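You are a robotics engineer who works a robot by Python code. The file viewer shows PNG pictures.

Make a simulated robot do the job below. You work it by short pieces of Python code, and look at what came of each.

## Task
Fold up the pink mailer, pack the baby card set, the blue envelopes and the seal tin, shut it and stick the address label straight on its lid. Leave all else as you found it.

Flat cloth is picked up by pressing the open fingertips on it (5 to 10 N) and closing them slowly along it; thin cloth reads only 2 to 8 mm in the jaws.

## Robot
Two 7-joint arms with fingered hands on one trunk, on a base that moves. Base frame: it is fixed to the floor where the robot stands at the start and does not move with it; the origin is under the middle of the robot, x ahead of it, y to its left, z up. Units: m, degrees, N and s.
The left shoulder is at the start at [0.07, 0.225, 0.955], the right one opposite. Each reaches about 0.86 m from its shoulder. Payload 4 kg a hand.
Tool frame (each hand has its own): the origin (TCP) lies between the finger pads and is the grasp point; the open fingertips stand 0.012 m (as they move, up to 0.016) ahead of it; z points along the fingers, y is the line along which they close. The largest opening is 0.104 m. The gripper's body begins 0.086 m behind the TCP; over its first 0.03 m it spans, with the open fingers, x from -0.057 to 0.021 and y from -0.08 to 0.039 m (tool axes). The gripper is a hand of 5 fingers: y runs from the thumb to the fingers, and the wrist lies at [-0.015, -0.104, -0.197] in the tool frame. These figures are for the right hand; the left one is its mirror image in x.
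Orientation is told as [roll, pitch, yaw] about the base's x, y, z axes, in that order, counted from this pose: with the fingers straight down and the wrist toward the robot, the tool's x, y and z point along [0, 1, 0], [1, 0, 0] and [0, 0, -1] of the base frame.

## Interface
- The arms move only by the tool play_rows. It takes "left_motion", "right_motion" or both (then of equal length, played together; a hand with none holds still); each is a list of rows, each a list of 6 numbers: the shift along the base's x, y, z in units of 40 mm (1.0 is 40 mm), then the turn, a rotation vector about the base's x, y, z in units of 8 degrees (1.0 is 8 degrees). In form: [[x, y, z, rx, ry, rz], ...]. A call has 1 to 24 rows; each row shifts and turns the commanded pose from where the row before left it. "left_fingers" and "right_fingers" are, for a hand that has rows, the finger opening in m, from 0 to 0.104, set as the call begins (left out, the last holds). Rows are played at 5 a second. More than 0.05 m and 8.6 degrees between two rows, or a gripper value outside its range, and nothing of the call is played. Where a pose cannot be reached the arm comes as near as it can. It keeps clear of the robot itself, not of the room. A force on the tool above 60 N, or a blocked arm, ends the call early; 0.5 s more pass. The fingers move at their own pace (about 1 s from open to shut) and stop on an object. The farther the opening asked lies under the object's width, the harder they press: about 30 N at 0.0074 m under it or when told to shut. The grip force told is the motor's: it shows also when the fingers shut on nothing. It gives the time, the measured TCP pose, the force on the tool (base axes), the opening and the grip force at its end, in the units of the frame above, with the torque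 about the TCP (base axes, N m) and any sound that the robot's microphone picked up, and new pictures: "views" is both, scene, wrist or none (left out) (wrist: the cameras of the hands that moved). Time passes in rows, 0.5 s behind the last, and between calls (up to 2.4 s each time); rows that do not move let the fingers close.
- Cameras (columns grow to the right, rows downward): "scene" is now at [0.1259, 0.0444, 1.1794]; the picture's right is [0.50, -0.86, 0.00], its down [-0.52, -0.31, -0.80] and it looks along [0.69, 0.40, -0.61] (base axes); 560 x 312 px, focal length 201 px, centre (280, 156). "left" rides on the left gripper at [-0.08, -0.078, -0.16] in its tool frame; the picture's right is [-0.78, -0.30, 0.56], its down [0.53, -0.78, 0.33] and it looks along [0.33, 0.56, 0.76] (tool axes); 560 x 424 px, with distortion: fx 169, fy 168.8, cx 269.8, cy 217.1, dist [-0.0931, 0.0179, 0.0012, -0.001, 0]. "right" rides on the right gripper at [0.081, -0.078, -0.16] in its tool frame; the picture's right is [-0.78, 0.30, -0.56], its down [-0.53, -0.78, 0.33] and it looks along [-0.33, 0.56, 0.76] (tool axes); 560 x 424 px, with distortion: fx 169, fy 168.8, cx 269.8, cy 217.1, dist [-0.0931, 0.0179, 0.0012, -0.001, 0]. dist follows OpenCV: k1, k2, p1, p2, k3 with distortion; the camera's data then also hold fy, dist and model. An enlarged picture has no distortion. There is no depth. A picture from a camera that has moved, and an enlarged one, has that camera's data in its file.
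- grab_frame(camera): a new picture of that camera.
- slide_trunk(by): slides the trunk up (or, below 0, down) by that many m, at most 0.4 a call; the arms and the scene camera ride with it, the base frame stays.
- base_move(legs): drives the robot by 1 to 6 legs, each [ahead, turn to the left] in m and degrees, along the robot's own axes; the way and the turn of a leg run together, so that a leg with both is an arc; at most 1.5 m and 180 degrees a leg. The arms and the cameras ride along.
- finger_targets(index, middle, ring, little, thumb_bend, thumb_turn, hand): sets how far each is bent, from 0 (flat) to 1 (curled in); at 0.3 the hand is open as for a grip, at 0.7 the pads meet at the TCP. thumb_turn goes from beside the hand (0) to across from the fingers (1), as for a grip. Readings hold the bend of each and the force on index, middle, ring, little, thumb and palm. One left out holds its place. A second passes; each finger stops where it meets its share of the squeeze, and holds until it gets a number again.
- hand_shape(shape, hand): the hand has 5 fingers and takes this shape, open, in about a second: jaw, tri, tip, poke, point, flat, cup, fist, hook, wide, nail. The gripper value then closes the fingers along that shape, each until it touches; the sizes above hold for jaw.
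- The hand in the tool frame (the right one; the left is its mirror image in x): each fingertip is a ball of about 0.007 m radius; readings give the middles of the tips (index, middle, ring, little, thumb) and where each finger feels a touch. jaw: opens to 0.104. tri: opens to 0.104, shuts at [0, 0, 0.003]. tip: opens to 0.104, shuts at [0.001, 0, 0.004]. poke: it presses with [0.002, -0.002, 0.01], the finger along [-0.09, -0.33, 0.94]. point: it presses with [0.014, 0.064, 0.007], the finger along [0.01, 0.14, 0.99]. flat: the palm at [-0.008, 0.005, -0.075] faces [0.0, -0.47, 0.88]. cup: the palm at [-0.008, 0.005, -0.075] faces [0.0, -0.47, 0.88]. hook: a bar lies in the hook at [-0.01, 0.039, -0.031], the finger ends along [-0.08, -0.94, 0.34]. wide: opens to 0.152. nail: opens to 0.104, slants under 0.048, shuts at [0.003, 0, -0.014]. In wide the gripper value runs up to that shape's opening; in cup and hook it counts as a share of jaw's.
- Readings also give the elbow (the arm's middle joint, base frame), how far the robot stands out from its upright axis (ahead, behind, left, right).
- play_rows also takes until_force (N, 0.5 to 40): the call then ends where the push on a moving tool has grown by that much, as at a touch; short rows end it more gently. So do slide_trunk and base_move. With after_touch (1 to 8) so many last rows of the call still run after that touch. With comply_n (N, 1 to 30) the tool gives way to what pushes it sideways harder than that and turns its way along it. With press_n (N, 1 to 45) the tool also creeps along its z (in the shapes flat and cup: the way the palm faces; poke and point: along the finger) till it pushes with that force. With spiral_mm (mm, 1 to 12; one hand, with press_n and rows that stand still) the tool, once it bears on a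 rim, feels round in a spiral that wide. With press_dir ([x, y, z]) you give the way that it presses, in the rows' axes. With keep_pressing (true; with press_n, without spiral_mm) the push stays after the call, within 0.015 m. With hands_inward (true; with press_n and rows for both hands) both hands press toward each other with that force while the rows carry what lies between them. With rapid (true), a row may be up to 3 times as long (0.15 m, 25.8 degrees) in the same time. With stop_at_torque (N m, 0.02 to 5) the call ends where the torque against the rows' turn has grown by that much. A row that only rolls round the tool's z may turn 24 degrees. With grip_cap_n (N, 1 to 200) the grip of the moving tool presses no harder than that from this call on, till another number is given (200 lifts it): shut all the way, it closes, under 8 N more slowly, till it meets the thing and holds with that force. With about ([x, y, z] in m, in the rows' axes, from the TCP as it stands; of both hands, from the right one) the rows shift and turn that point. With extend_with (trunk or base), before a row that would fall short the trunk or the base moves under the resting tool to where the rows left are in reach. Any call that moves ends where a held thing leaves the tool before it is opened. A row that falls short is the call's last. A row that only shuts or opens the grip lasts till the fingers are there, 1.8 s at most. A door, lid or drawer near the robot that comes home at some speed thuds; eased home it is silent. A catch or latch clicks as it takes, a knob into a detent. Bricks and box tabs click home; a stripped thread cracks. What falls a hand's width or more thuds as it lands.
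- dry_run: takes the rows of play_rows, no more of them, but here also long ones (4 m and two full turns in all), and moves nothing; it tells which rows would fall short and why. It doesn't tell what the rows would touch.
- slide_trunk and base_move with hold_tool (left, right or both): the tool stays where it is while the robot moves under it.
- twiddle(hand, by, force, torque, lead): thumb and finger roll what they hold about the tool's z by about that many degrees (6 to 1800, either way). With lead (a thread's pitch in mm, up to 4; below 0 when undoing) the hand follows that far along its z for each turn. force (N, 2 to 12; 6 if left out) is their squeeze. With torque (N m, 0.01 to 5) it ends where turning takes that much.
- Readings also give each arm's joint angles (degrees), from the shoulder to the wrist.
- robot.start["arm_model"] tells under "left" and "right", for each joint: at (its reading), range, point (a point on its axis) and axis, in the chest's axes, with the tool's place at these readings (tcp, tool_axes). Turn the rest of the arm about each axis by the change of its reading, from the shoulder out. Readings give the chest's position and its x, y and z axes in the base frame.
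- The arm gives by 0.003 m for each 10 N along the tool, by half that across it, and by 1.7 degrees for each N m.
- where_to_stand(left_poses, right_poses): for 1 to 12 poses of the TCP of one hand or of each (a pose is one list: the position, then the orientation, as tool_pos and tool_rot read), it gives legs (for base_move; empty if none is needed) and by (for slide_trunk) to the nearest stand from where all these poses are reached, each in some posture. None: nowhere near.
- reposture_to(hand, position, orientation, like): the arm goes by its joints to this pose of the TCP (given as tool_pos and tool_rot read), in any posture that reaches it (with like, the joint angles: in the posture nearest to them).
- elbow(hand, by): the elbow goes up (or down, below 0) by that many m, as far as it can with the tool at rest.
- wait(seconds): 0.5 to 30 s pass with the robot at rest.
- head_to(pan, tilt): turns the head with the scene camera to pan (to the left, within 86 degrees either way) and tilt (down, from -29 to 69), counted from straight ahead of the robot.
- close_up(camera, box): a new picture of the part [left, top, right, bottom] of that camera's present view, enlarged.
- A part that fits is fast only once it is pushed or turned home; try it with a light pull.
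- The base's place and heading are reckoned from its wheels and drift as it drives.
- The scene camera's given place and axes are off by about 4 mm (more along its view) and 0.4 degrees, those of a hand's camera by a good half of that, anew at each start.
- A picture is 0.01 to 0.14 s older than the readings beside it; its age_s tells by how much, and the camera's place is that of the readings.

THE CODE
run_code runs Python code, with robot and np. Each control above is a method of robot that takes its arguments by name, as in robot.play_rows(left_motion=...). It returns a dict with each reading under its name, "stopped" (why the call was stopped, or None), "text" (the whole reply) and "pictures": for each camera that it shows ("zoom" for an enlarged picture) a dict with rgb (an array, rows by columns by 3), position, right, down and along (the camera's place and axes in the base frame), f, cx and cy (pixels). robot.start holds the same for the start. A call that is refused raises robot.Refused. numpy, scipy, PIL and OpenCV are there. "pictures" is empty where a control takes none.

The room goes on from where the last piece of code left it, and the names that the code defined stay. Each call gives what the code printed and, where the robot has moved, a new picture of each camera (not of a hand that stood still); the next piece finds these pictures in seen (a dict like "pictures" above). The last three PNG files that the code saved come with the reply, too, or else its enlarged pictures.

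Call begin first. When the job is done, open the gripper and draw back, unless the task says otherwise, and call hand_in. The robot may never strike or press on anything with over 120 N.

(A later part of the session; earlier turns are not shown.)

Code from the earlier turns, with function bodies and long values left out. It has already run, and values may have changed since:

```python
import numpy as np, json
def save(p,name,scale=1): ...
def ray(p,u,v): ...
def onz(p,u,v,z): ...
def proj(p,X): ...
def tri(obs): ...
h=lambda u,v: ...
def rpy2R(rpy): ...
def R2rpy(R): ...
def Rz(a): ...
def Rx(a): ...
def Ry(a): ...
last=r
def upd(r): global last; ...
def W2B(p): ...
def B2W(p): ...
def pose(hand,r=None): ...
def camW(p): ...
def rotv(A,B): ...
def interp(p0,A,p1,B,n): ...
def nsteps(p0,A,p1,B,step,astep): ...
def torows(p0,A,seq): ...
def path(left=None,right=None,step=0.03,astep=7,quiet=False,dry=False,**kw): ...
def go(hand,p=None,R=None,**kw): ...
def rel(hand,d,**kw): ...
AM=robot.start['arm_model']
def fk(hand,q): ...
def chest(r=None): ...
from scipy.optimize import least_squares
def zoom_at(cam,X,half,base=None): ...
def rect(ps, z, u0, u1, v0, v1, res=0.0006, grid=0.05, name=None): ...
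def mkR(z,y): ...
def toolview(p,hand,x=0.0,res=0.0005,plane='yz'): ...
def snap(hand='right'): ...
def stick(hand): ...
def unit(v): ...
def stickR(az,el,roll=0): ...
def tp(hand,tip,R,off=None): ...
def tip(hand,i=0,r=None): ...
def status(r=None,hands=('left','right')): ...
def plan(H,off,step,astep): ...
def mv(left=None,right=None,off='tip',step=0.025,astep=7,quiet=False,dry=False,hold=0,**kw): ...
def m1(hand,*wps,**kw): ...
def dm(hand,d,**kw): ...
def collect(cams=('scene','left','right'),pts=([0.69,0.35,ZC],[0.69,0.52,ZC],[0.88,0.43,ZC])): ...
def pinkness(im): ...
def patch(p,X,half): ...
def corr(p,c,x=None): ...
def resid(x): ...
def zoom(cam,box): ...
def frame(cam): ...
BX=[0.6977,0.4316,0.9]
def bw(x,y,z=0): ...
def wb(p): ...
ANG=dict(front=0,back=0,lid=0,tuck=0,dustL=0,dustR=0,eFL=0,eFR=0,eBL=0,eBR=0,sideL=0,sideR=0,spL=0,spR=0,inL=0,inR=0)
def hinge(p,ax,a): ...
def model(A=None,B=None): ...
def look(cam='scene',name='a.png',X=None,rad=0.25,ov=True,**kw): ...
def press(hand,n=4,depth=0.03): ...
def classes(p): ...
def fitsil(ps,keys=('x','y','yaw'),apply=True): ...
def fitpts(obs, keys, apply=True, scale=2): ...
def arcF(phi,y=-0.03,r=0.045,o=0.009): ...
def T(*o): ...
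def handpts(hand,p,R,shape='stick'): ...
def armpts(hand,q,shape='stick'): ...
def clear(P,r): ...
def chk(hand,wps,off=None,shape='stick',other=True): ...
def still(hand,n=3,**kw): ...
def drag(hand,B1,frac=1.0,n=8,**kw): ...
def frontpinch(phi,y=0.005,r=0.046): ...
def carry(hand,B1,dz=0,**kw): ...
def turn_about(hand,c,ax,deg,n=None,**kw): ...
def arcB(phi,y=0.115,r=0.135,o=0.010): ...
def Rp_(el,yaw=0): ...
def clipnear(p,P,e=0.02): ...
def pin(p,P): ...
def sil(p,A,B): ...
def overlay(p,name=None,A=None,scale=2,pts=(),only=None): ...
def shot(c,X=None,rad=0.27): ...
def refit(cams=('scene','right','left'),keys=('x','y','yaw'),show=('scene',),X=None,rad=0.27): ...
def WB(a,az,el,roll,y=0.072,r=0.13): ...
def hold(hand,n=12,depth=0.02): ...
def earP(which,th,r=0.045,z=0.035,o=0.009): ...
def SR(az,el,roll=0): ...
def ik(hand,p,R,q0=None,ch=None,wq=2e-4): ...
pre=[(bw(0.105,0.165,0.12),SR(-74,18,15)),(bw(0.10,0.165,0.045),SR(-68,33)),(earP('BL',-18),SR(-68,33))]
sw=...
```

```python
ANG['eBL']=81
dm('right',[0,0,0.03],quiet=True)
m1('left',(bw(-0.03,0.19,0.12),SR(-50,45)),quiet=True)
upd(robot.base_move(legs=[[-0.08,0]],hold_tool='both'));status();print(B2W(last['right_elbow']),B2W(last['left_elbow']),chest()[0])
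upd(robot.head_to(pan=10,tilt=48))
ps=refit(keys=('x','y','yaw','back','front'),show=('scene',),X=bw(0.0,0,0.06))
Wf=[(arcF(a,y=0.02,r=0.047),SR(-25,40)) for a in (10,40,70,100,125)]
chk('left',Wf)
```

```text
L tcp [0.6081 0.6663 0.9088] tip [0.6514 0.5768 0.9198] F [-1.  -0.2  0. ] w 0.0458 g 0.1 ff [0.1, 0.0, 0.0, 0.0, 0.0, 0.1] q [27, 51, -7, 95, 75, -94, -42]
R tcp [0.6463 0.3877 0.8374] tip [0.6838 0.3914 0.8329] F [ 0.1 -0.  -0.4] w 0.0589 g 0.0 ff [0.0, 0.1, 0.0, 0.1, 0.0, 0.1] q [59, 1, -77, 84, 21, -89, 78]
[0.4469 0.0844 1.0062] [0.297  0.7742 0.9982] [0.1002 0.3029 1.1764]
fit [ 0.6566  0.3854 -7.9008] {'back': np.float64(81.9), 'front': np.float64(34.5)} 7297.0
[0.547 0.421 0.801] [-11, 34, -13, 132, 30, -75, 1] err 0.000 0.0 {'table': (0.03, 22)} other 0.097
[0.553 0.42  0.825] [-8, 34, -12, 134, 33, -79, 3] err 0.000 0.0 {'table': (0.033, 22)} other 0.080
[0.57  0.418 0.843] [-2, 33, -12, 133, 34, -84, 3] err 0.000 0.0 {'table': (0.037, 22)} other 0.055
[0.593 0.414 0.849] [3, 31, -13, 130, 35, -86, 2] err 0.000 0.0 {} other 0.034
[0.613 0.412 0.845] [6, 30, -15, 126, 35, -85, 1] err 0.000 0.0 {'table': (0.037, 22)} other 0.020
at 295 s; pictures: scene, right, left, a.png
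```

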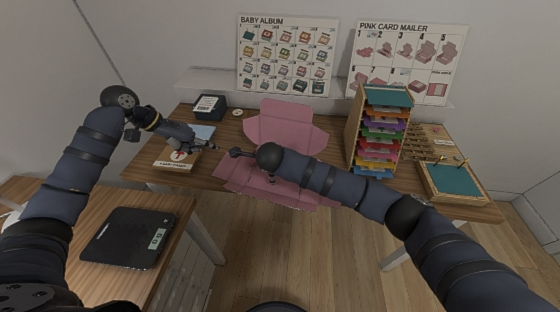

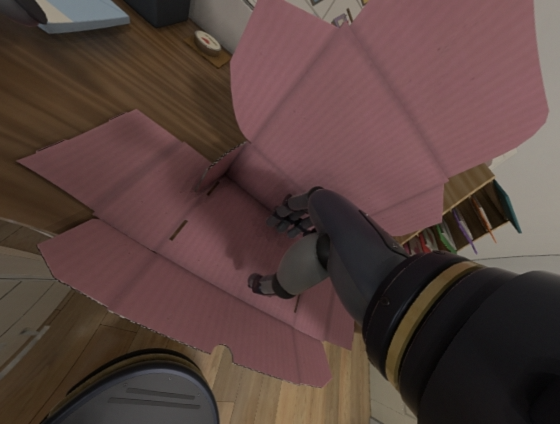

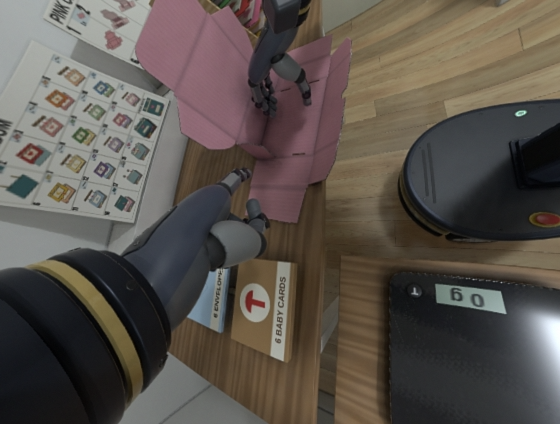

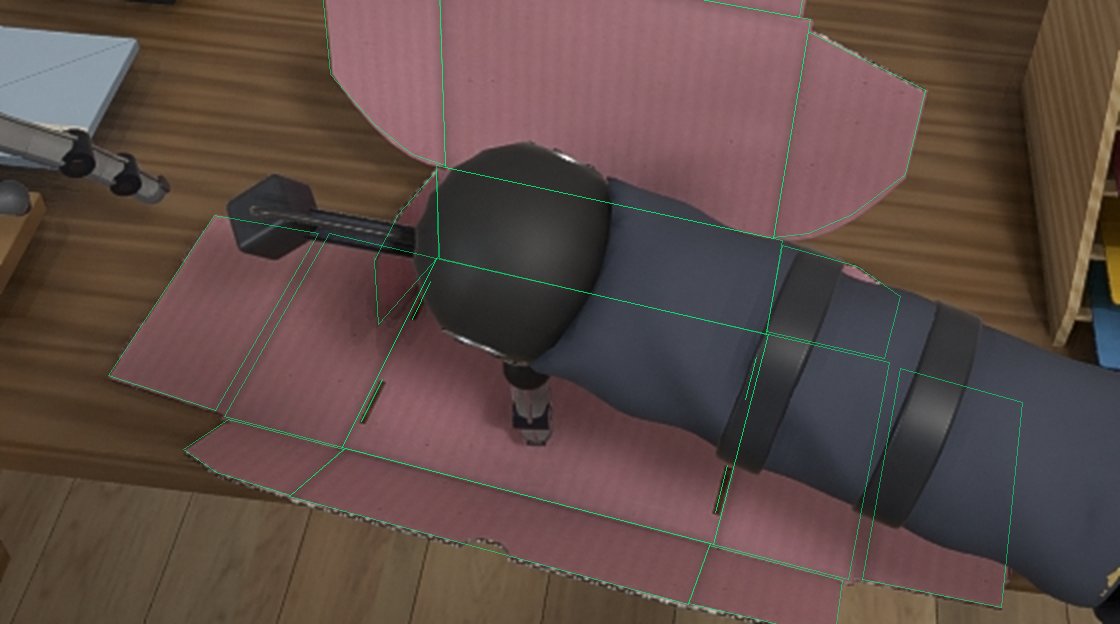

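```python
Rh=Rp_(90,BX[2]+85)
chk('right',[(bw(0.006,-0.01,0.014),Rh)],off=[0,0,0],shape='jaw')
m1('right',(bw(-0.02,-0.01,0.06),Rp_(90,BX[2]+30)),(bw(-0.005,-0.01,0.06),Rh),(bw(0.006,-0.01,0.025),Rh),off='tcp',right_fingers=0.075,step=0.012,quiet=True)
hold('right',14)
m1('left',(bw(-0.10,0.10,0.12),SR(-30,42)),(bw(-0.15,0.03,0.06),SR(-25,40)),(bw(-0.145,0.02,0.0),None),(arcF(20,y=0.02),None),step=0.015)
m1('left',*[arcF(a,y=0.02) for a in (35,50,65,80,95)],step=0.005,hold=3)
status(None,['right'])
ANG['front']=92
ps=refit(keys=('x','y','yaw','back','front'),show=('scene','left'),X=bw(-0.02,0,0.04),rad=0.22)
```

```text
[0.661 0.375 0.816] [60, 9, -70, 69, 74, -58, -30] err 0.000 0.0 {} other 0.226
R tcp [0.6607 0.3753 0.8137] tip [0.6638 0.4199 0.8098] F [-0.   0.4  0.5] w 0.0743 g 0.2 ff [0.0, 1.0, 0.0, 0.0, 0.0, 0.0] q [63, 10, -77, 69, 79, -54, -28]
  >> stopped in row 7 (right hand): the force on the tool changed by as much as was asked; the commanded pose now lies on the row's line, as far along as the tool got ["stopped in row 7 (right hand): the force on the tool changed by as much as was asked; the commanded pose now lies on the row's line, as far along as the tool got"]
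R tcp [0.6608 0.3752 0.8133] tip [0.6638 0.4198 0.81  ] F [-1.  -0.8 12. ] w 0.0742 g 0.1 ff [0.1, 10.3, 0.0, 0.0, 2.8, 0.0] q [63, 10, -76, 69, 79, -54, -29]
L tcp [0.4726 0.483  0.79  ] tip [0.5485 0.4205 0.8089] F [ 0.6 -0.6  0.4] w 0.0458 g 0.0 ff [0.0, 0.0, 0.1, 0.1, 0.0, 0.0] q [-9, 34, -13, 133, 31, -77, 2]
L tcp [0.5151 0.4784 0.8283] tip [0.5919 0.4226 0.8449] F [-1.9  0.1 -0.1] w 0.044 g 1.4 ff [2.0, 0.0, 0.1, 0.0, 0.0, 0.0] q [2, 33, -14, 130, 36, -84, 3]
R tcp [0.6617 0.3757 0.8141] tip [0.6648 0.4203 0.8105] F [-0.3 -1.8 13.7] w 0.076 g 0.1 ff [0.1, 7.8, 0.0, 0.0, 6.4, 0.0] q [63, 10, -76, 68, 79, -54, -29]
fit [ 0.6558  0.3853 -7.8796] {'back': np.float64(83.5), 'front': np.float64(99.8)} 6510.0
at 311 s; pictures: scene, right, left, a.png, b.png
```

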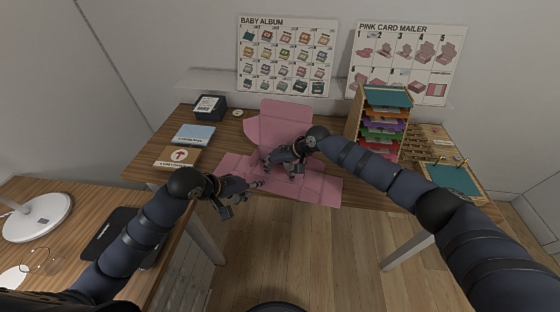

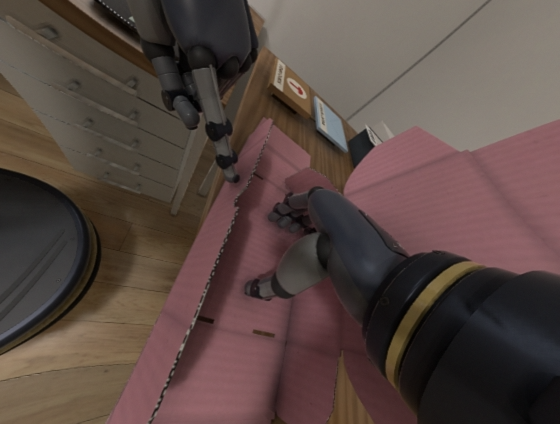

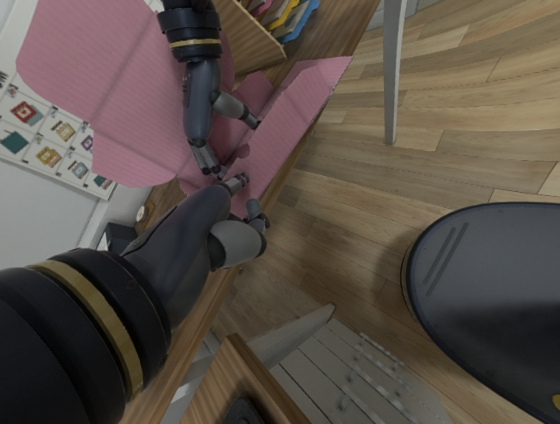

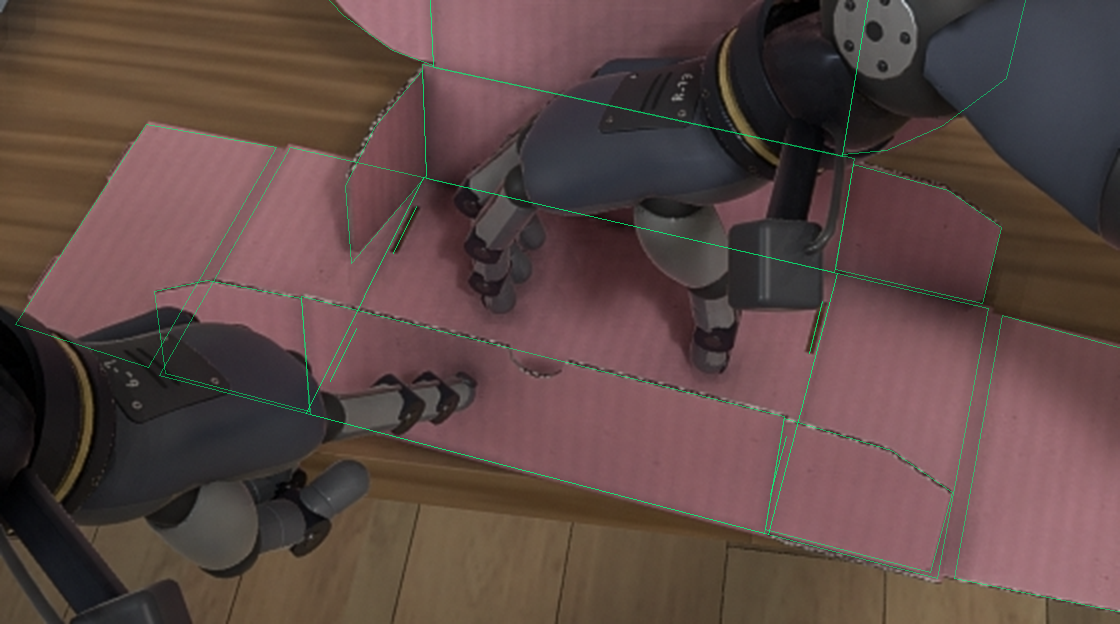

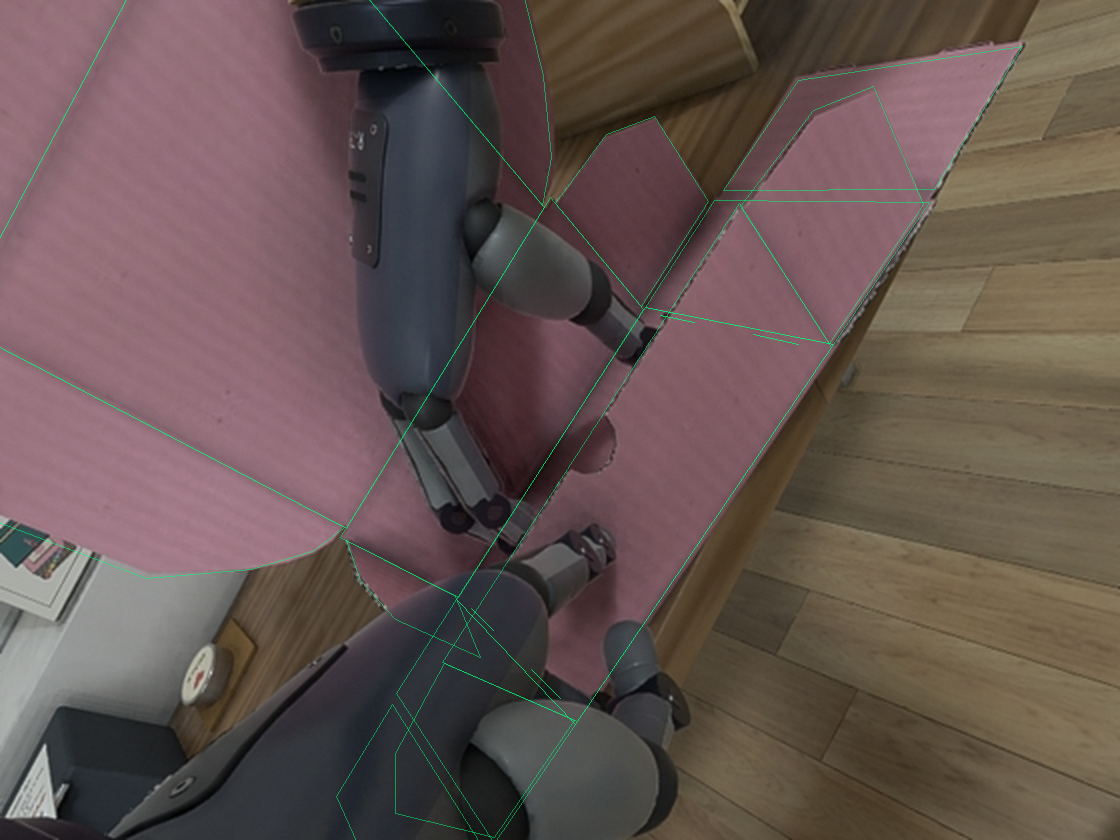

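```python
m1('left',*[arcF(a,y=0.02) for a in (105,112,118)],step=0.005,hold=5)
ANG['front']=122
ps=refit(keys=('x','y','yaw','front'),show=(),X=bw(-0.02,0,0.04),rad=0.22);overlay(ps['scene'],'c.png')
m1('left',arcF(95,y=0.02),bw(-0.11,0.03,0.045),step=0.006,hold=5)
ANG['front']=85
ps=refit(keys=('x','y','yaw','back','front'),show=('scene','left'),X=bw(-0.02,0,0.04),rad=0.22)
```

```text
L tcp [0.5306 0.476  0.825 ] tip [0.6131 0.4177 0.8481] F [-1.2  0.3  1.2] w 0.0481 g 0.7 ff [1.5, 0.1, 0.1, 0.0, 0.0, 0.1] q [5, 32, -15, 127, 35, -84, 3]
fit [ 0.6563  0.386  -7.9756] {'front': np.float64(131.7)} 6863.0
L tcp [0.4773 0.4937 0.8271] tip [0.5522 0.4307 0.8457] F [-0.1  0.1 -0.2] w 0.045 g 0.0 ff [0.1, 0.1, 0.0, 0.0, 0.0, 0.0] q [-6, 36, -9, 136, 36, -82, 4]
fit [  0.658    0.3911 -10.5916] {'back': np.float64(83.2), 'front': np.float64(71.7)} 6928.0
at 317 s; pictures: scene, right, left, c.png, a.png, b.png
```

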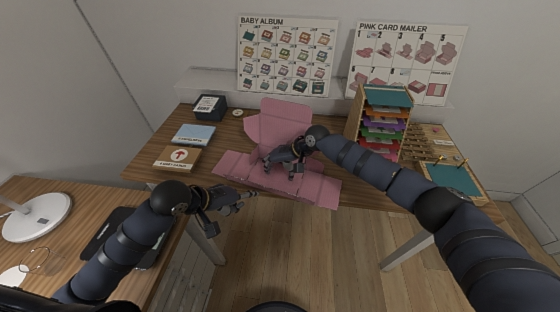

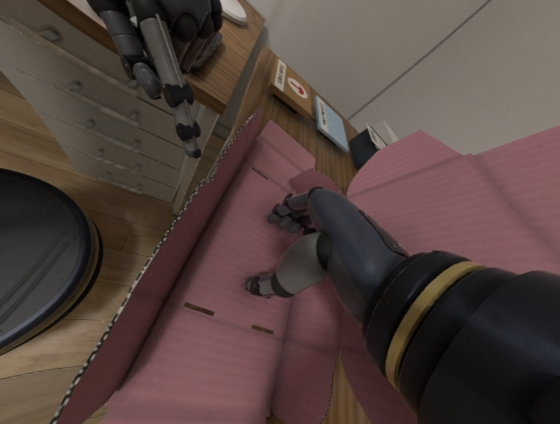

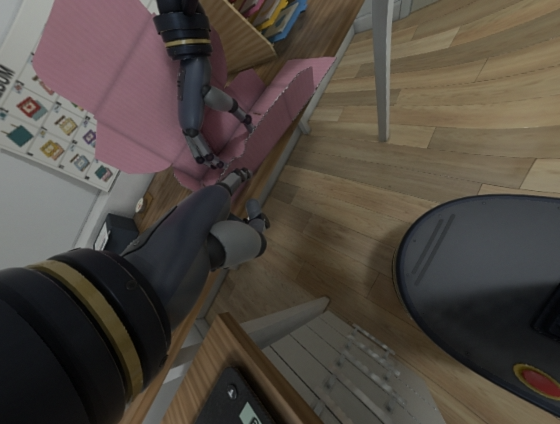

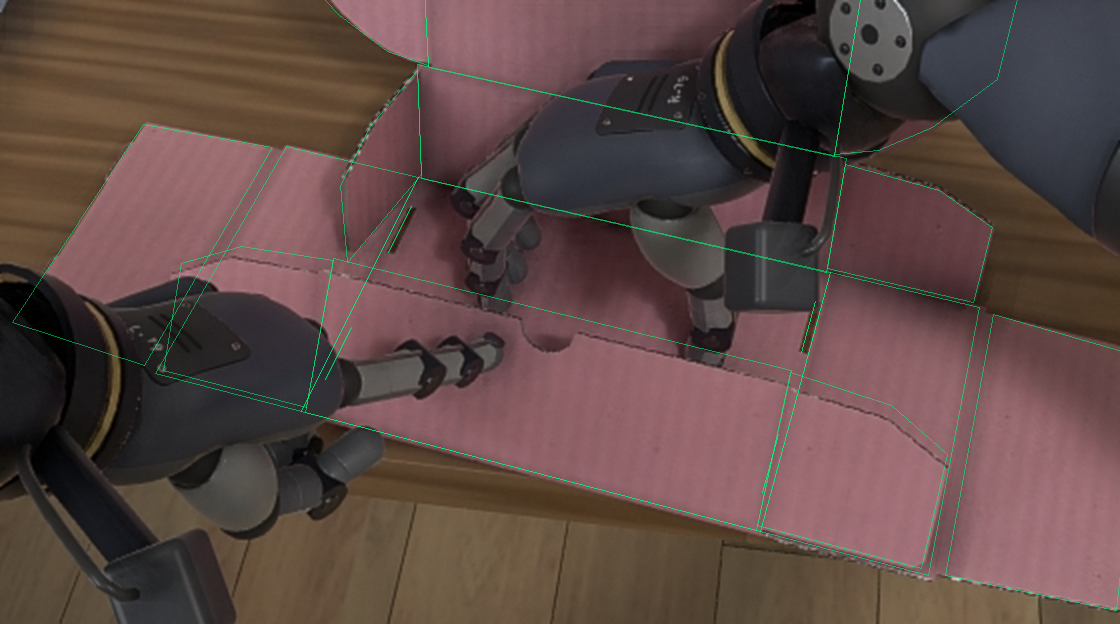

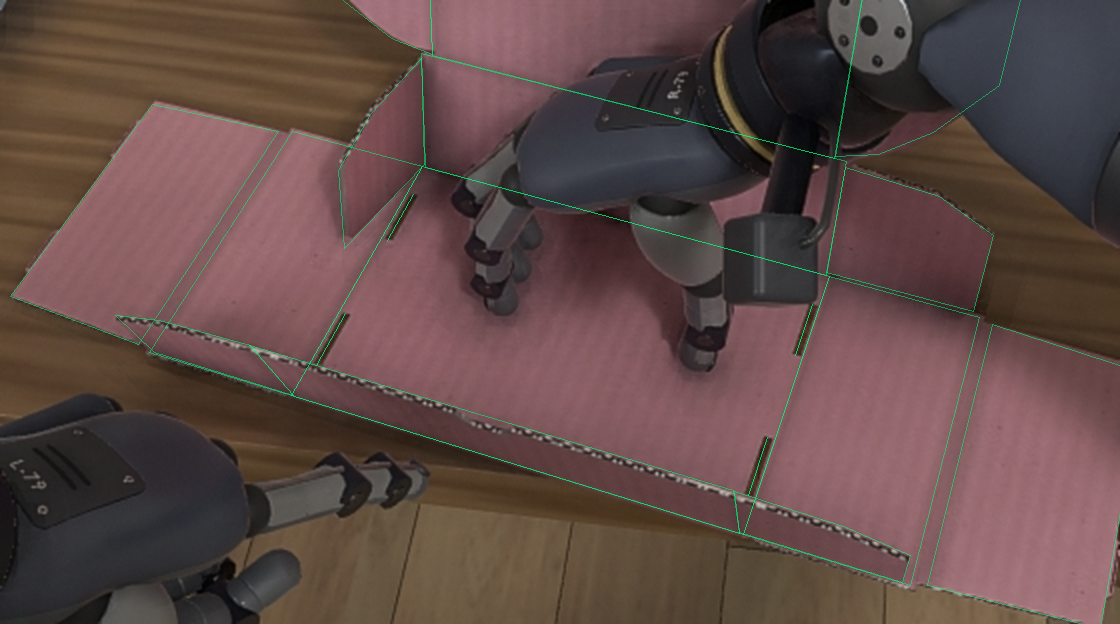

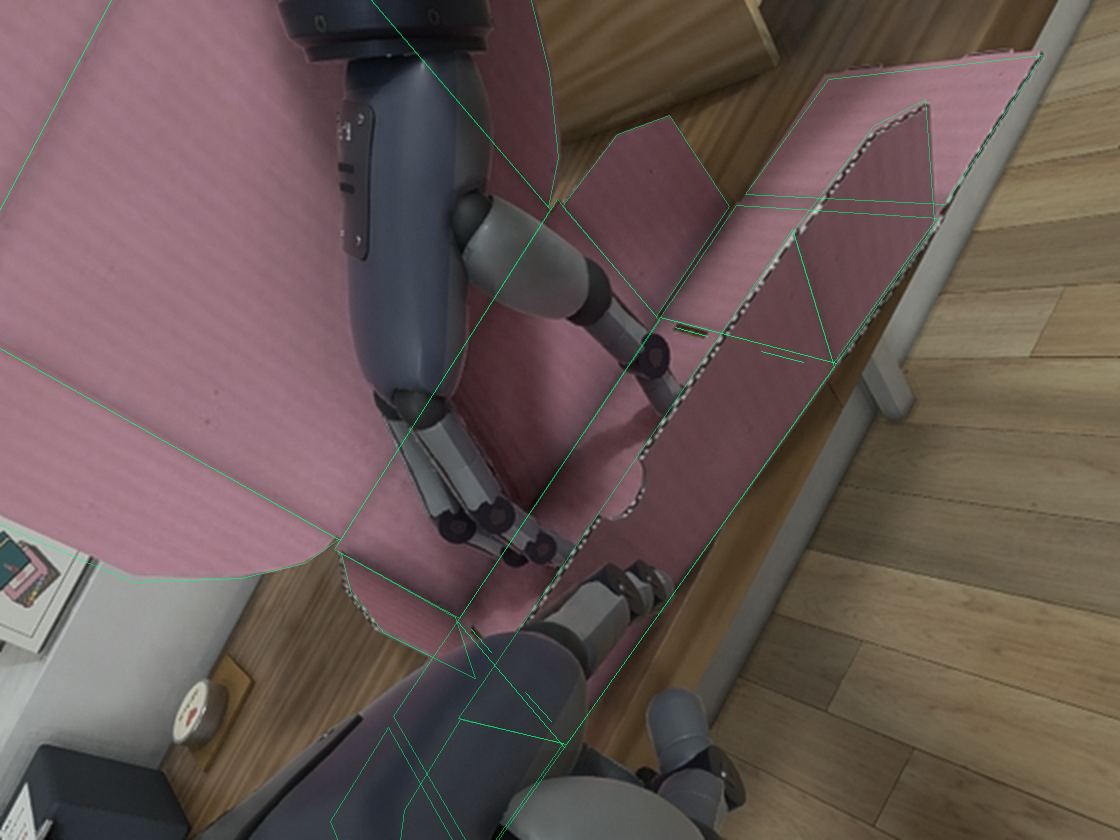

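```python
m1('left',arcF(70,y=0.02),*[arcF(a,y=0.02) for a in (85,100,115,125,134)],step=0.005,hold=3)
upd(robot.wait(seconds=4));status()
ANG['front']=135
ps=refit(keys=('x','y','yaw'),show=(),X=bw(-0.02,0,0.04),rad=0.22);overlay(ps['scene'],'c.png')
m1('left',arcF(110,y=0.02),arcF(90,y=0.02),bw(-0.11,0.03,0.045),step=0.006,hold=5)
ANG['front']=85
ps=refit(keys=('x','y','yaw','back','front'),show=('scene',),X=bw(-0.02,0,0.04),rad=0.22)
upd(robot.wait(seconds=10))
ps=refit(keys=('x','y','yaw','back','front'),show=('scene',),X=bw(-0.02,0,0.04),rad=0.22)
```

```text
L tcp [0.5454 0.4796 0.8198] tip [0.6292 0.4188 0.8482] F [-1.7  0.1  1. ] w 0.0512 g 0.7 ff [1.9, 0.1, 0.1, 0.0, 0.0, 0.0] q [7, 32, -15, 124, 36, -82, 1]
L tcp [0.5469 0.474  0.8238] tip [0.6229 0.4069 0.849 ] F [-1.1 -1.1  1.3] w 0.0483 g 5.6 ff [11.5, 0.0, 0.1, 0.1, 0.0, 0.0] q [7, 32, -16, 124, 37, -82, 0]
R tcp [0.6613 0.3768 0.8133] tip [0.6663 0.4202 0.8094] F [ 0.   1.4 13.8] w 0.0738 g 0.9 ff [1.6, 1.2, 0.1, 0.0, 10.6, 0.0] q [63, 10, -76, 68, 79, -54, -28]
fit [  0.6583   0.39   -10.7519] {} 7096.0
L tcp [0.4811 0.5108 0.8205] tip [0.5564 0.4485 0.8394] F [ 0.2 -0.   0. ] w 0.0454 g 0.1 ff [0.1, 0.0, 0.1, 0.0, 0.0, 0.0] q [-8, 38, -6, 135, 39, -80, 1]
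fit [  0.6583   0.3929 -11.1227] {'back': np.float64(83.6), 'front': np.float64(99.3)} 7364.0
fit [  0.6586   0.3934 -11.2752] {'back': np.float64(83.9), 'front': np.float64(101.6)} 7434.0
at 340 s; pictures: scene, left, c.png, a.png
```

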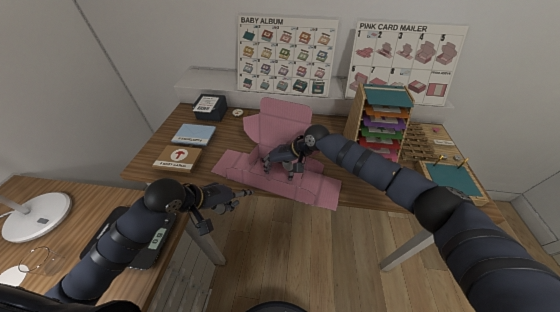

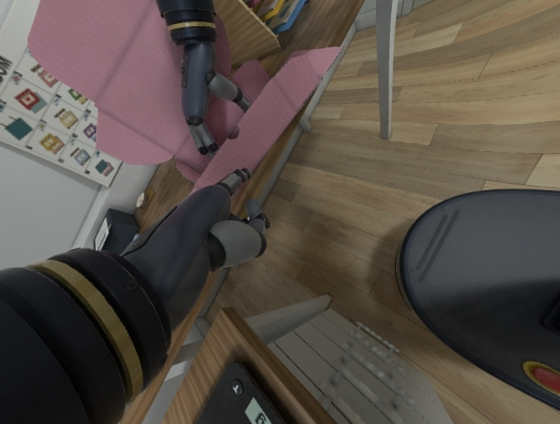

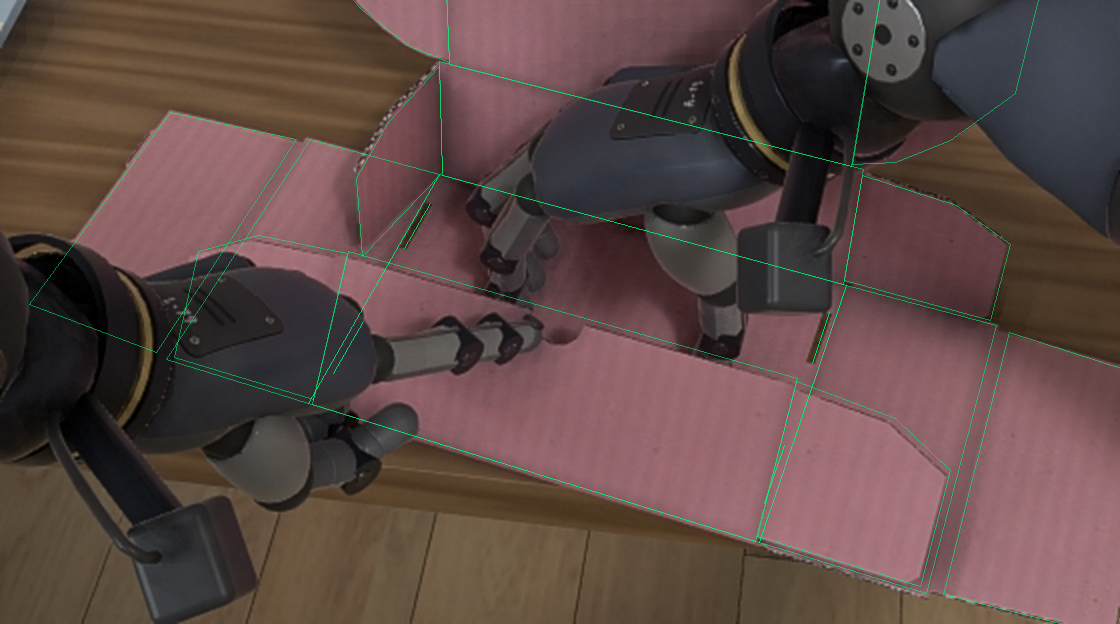

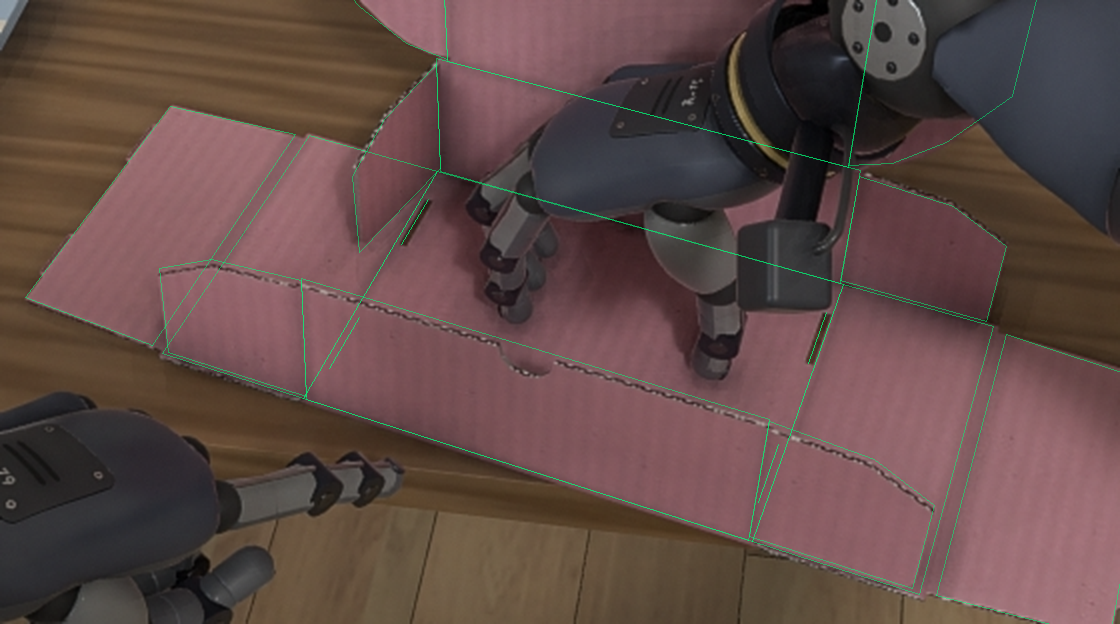

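```python
ANG['front']=96
pre=[(bw(-0.11,0.135,0.04),SR(-18,35))]
sw=[(earP('FL',t),SR(az,35)) for t,az in [(0,-18),(20,-28),(35,-38),(50,-48),(65,-56),(80,-64),(95,-70),(108,-74),(119,-76)]]
chk('left',pre+sw[::2])
m1('left',*pre,step=0.015,quiet=True)
m1('left',*sw[:5],step=0.005,astep=3,hold=2)
m1('left',*sw[5:],step=0.005,astep=3,hold=4)
print(wb(tip('left')))
ANG['eFL']=120
ps=refit(keys=('x','y','yaw'),show=('scene',),X=bw(-0.02,0.06,0.04),rad=0.16);overlay(ps['scene'],'c.png')
m1('left',(bw(-0.03,0.125,0.04),None),(bw(-0.04,0.17,0.07),SR(-60,40)),step=0.008,hold=3)
ANG['eFL']=85
ps=refit(keys=('x','y','yaw'),show=('scene','right'),X=bw(-0.02,0.06,0.04),rad=0.16)
```

```text
[0.577 0.547 0.842] [-19, 40, 13, 127, 53, -68, -13] err 0.000 0.0 {'table': (0.034, 22)} other 0.152
[0.612 0.543 0.836] [-11, 40, 7, 121, 51, -69, -13] err 0.000 0.0 {'table': (0.028, 22)} other 0.136
[0.638 0.535 0.836] [5, 41, 2, 103, 68, -76, -40] err 0.000 0.0 {'table': (0.022, 25), 'goods': (0.032, 29)} other 0.123
[0.654 0.517 0.836] [21, 39, -7, 86, 74, -85, -60] err 0.000 0.0 {'table': (0.022, 25)} other 0.104
[0.658 0.494 0.836] [33, 35, -14, 73, 75, -92, -74] err 0.000 0.0 {'table': (0.022, 25)} other 0.084
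[0.652 0.475 0.836] [36, 32, -16, 70, 75, -94, -78] err 0.000 0.0 {'table': (0.022, 25)} other 0.069
L tcp [0.6279 0.6081 0.81  ] tip [0.6431 0.515  0.8349] F [-0.4  0.1  1.6] w 0.0433 g 0.8 ff [1.6, 0.0, 0.1, 0.1, 0.0, 0.0] q [22, 44, -13, 86, 80, -80, -59]
L tcp [0.6569 0.5703 0.8105] tip [0.6491 0.4752 0.8364] F [-2.9 -0.7  2.3] w 0.0443 g 2.9 ff [5.0, 0.4, 0.0, 0.1, 0.0, 0.0] q [38, 36, -23, 71, 80, -91, -78]
[-0.0254  0.0784  0.0349]
fit [  0.6624   0.3922 -14.3436] {} 3341.0
L tcp [0.6534 0.664  0.8505] tip [0.6692 0.567  0.8692] F [0.1 0.2 0.1] w 0.0454 g 0.1 ff [0.0, 0.0, 0.0, 0.0, 0.0, 0.0] q [36, 46, -17, 74, 80, -91, -68]
fit [  0.6631   0.3922 -14.5722] {} 3955.0
at 354 s; pictures: scene, left, c.png, a.png, b.png
```

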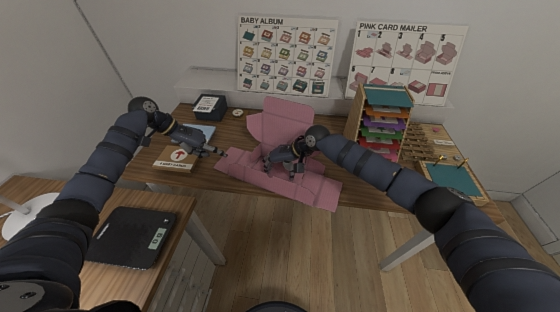

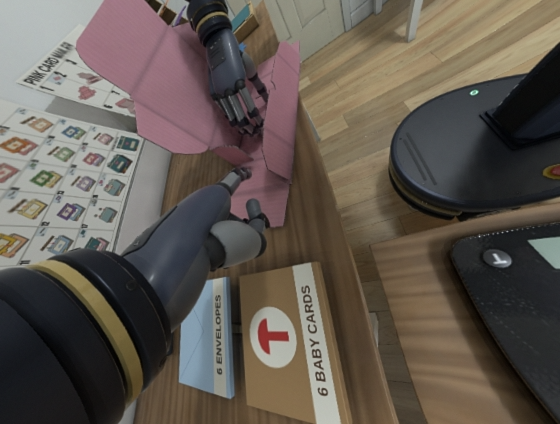

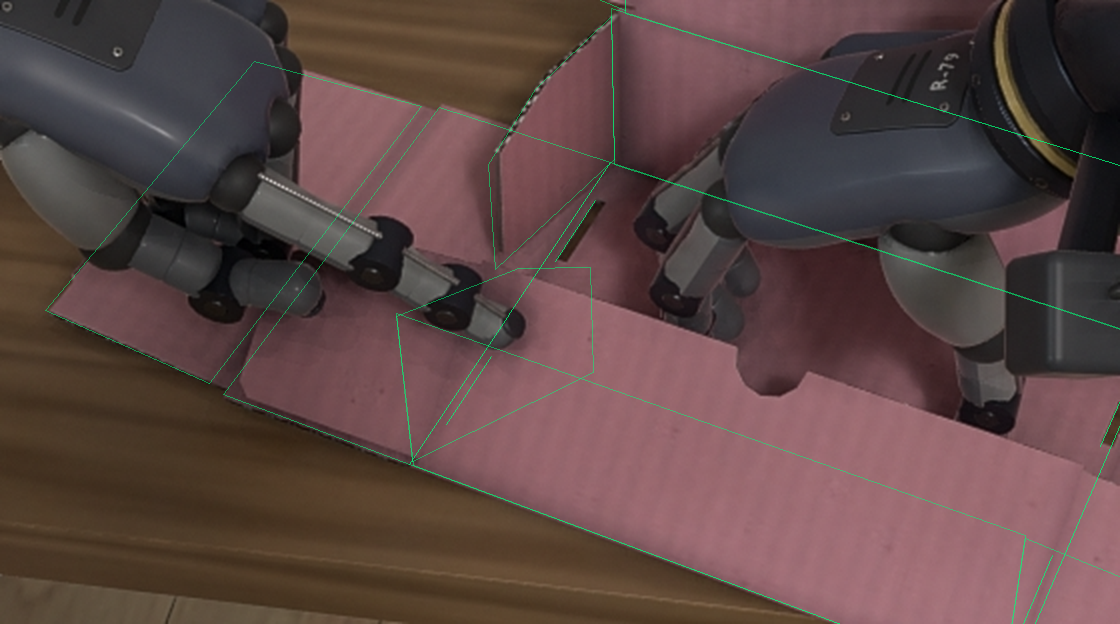

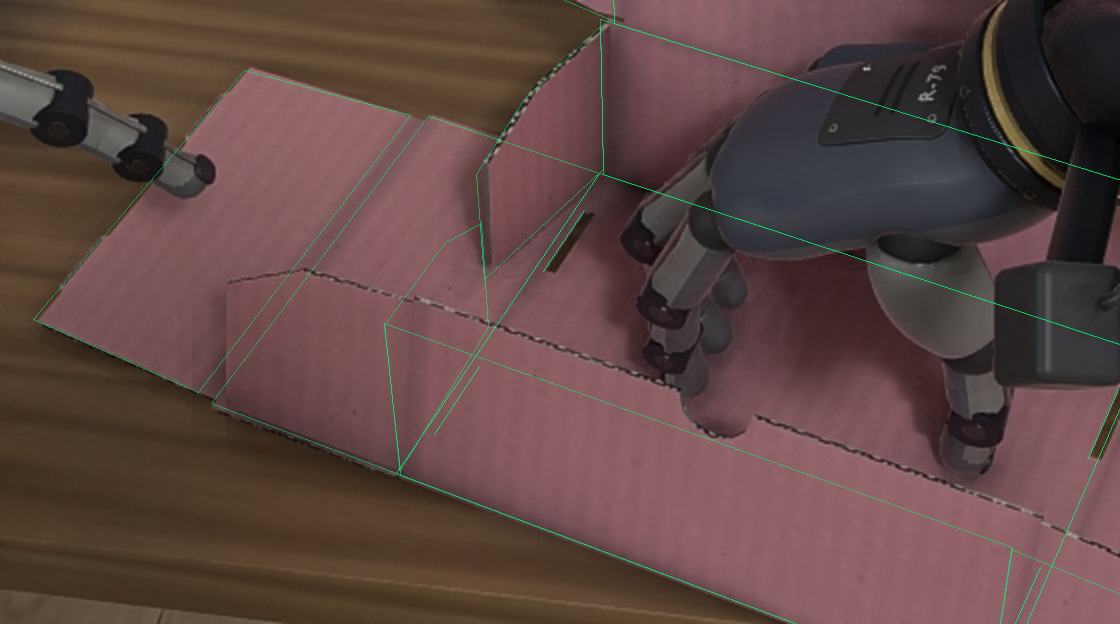

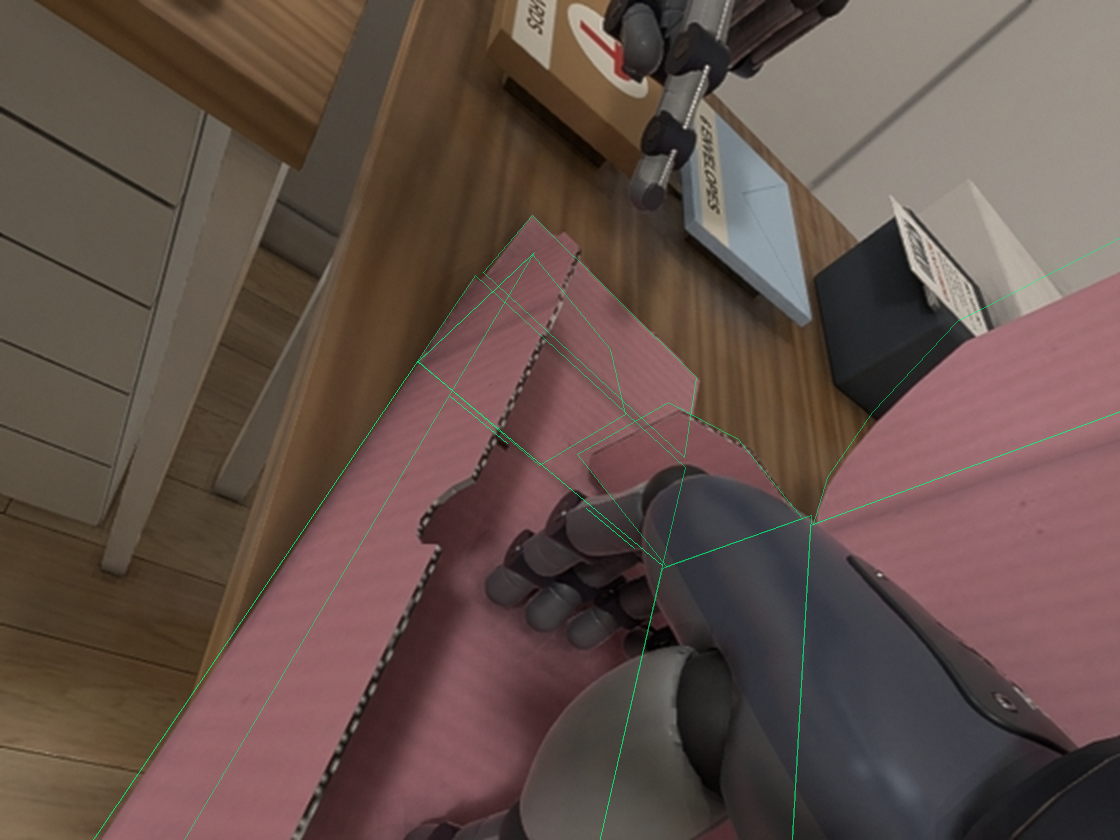

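```python
ANG.update(eFL=3,front=108)
ps=refit(keys=('x','y','yaw','front'),show=(),X=bw(-0.02,0.0,0.04),rad=0.2)
def arcFin(phi,y=0.075,r=0.048): return arcF(phi,y=y,r=r,o=-0.009)
Rl=SR(-80,68)
W=[(bw(-0.028,0.085,0.11),Rl),(bw(-0.03,0.075,0.045),Rl)]+[(arcFin(a),Rl) for a in (100,85,70,55)]
chk('left',W)
m1('left',*W[:2],step=0.012)
m1('left',*W[2:],step=0.005,hold=4);print(wb(tip('left')))
ANG['front']=58
ps=refit(keys=('x','y','yaw','front'),show=(),X=bw(-0.02,0.0,0.04),rad=0.2);overlay(ps['scene'],'c.png')
m1('left',arcFin(75),arcFin(95),bw(-0.04,0.08,0.10),step=0.006,hold=4)
ANG['front']=88
ps=refit(keys=('x','y','yaw','front'),show=('scene',),X=bw(-0.02,0.0,0.04),rad=0.2)
```

```text
fit [  0.6633   0.3918 -14.2822] {'front': np.float64(105.0)} 7737.0
[0.657 0.481 0.912] [62, 35, -44, 80, 66, -109, -61] err 0.000 0.0 {} other 0.060
[0.653 0.472 0.846] [56, 35, -46, 80, 63, -102, -62] err 0.000 0.0 {'table': (0.038, 22)} other 0.062
[0.634 0.477 0.847] [53, 37, -45, 85, 64, -102, -60] err 0.000 0.0 {'table': (0.039, 22)} other 0.069
[0.622 0.48  0.85 ] [52, 39, -45, 88, 65, -103, -58] err 0.000 0.0 {} other 0.075
[0.61  0.483 0.85 ] [51, 41, -44, 91, 66, -103, -57] err 0.000 0.0 {} other 0.083
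[0.598 0.486 0.846] [49, 43, -44, 94, 66, -103, -56] err 0.000 0.0 {'table': (0.038, 22)} other 0.093
L tcp [0.6721 0.5657 0.8747] tip [0.6535 0.4715 0.8467] F [-0.4  0.7 -0.3] w 0.0454 g 0.1 ff [0.0, 0.0, 0.0, 0.0, 0.0, 0.1] q [58, 37, -52, 80, 67, -99, -60]
L tcp [0.6172 0.5785 0.8763] tip [0.5972 0.4827 0.8488] F [ 0.4 -0.5  0.2] w 0.0465 g 0.1 ff [0.4, 0.0, 0.0, 0.0, 0.0, 0.1] q [52, 45, -49, 95, 70, -99, -55]
[-0.0864  0.0718  0.0473]
fit [  0.6646   0.3896 -14.0381] {'front': np.float64(57.0)} 8992.0
L tcp [0.6655 0.5715 0.9277] tip [0.6468 0.4774 0.8992] F [-0.2  0.1  0.3] w 0.0455 g 0.1 ff [0.1, 0.0, 0.0, 0.0, 0.1, 0.0] q [62, 39, -49, 83, 70, -105, -58]
fit [  0.663    0.3911 -14.2579] {'front': np.float64(75.0)} 9400.0
at 366 s; pictures: scene, left, c.png, a.png
```

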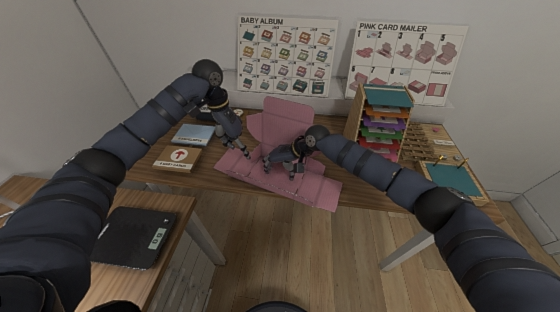

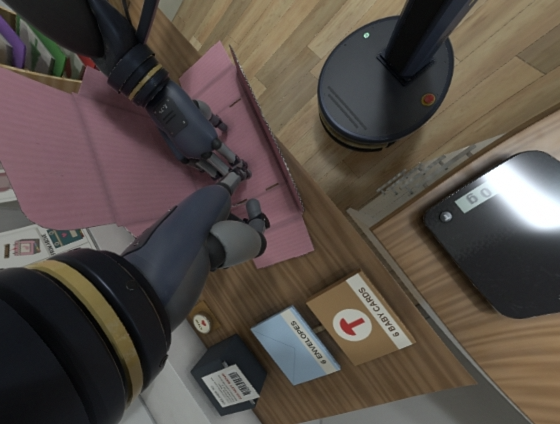

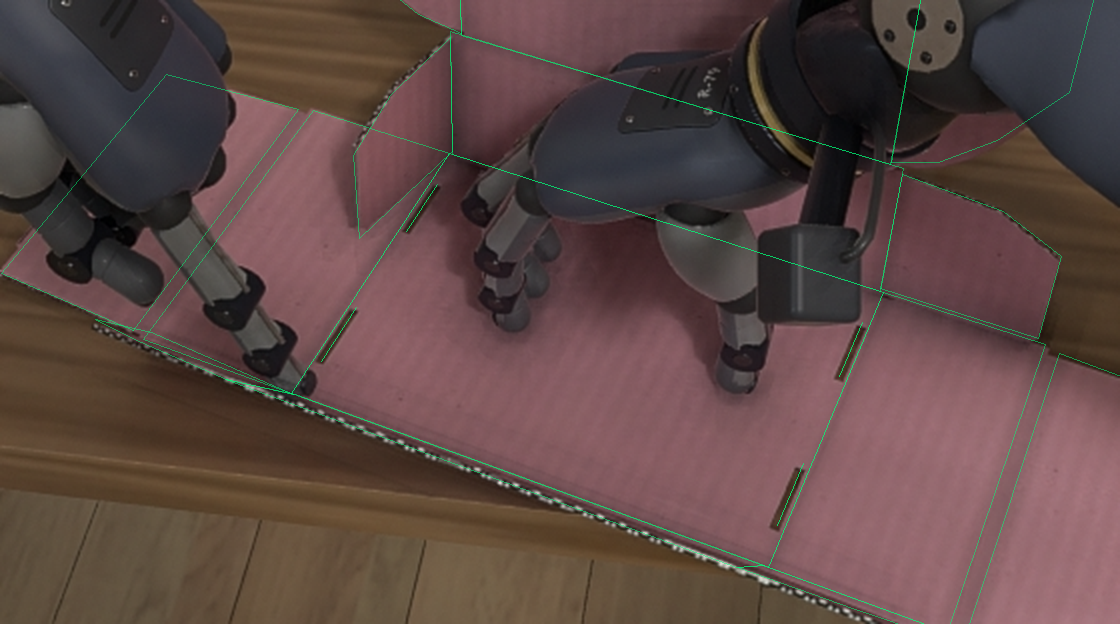

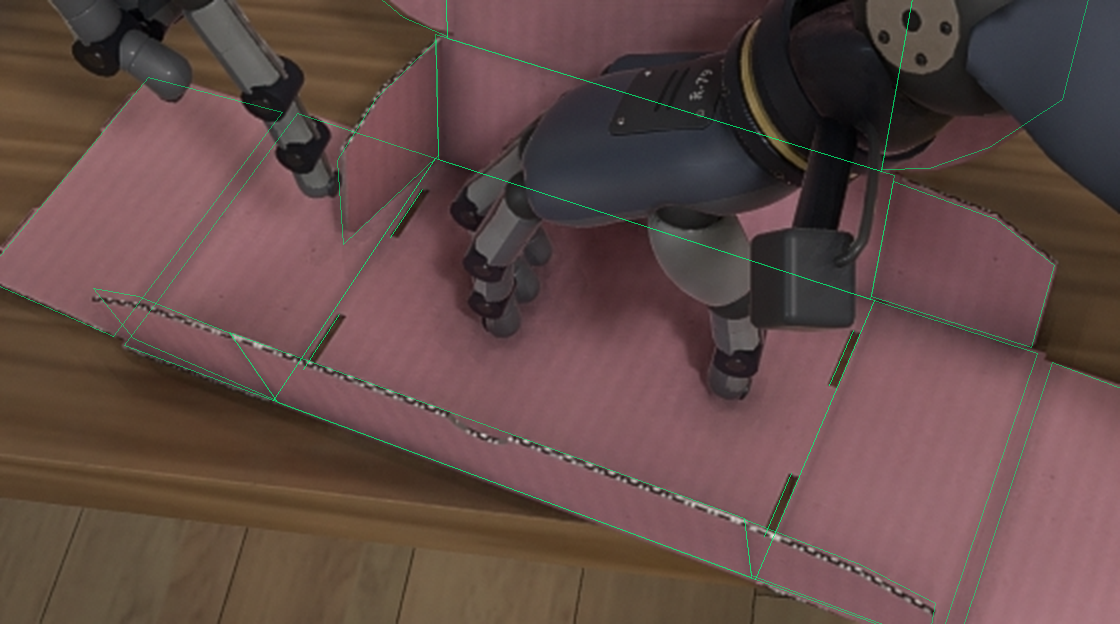

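```python
ANG['front']=74
m1('left',(bw(-0.08,0.17,0.13),SR(-30,45)),quiet=True)
dm('right',[0,0,0.02],quiet=True)
m1('right',(bw(-0.005,-0.01,0.10),None),(bw(-0.07,-0.015,0.11),Rp_(80,BX[2])),off='tcp',right_fingers=0.035,step=0.015,quiet=True)
ps=refit(keys=('x','y','yaw','front','back'),show=(),X=bw(-0.02,0.0,0.04),rad=0.24)
pp,Rp=frontpinch(ANG['front'],y=-0.02,r=0.042)
m1('right',(pp-Rp[:,2]*0.05,Rp),pp,off='tcp',step=0.008,hold=2)
still('right',6,right_fingers=0.0,grip_cap_n=25)
carry('right',[0.668,0.395,0.0])
ps=refit(keys=('x','y','yaw','front','back'),show=('scene',),X=bw(-0.02,0.0,0.04),rad=0.26)
```

```text
fit [  0.6627   0.3907 -14.4347] {'front': np.float64(80.6), 'back': np.float64(81.4)} 3365.0
R tcp [0.5865 0.3884 0.8412] tip [0.6118 0.3871 0.8412] F [-0.4  0.  -0.3] w 0.0333 g 0.0 ff [0.0, 0.0, 0.0, 0.0, 0.1, 0.0] q [62, -2, -92, 94, 17, -104, 102]
R tcp [0.5864 0.3884 0.8413] tip [0.5961 0.3942 0.8383] F [0.  0.2 0.2] w 0.0 g 24.5 ff [15.2, 5.5, 2.1, 0.0, 22.8, 0.0] q [62, -2, -92, 94, 17, -104, 102]
R tcp [0.5953 0.3742 0.8409] tip [0.6036 0.3775 0.8385] F [ 0.2  0.1 -0.2] w 0.0 g 25.2 ff [13.9, 6.9, 1.8, 0.0, 22.7, 0.0] q [64, 7, -93, 101, 17, -91, 93]
fit [  0.6705   0.3789 -12.8617] {'front': np.float64(140.7), 'back': np.float64(81.5)} 2463.0
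at 380 s; pictures: scene, right, left, a.png
```

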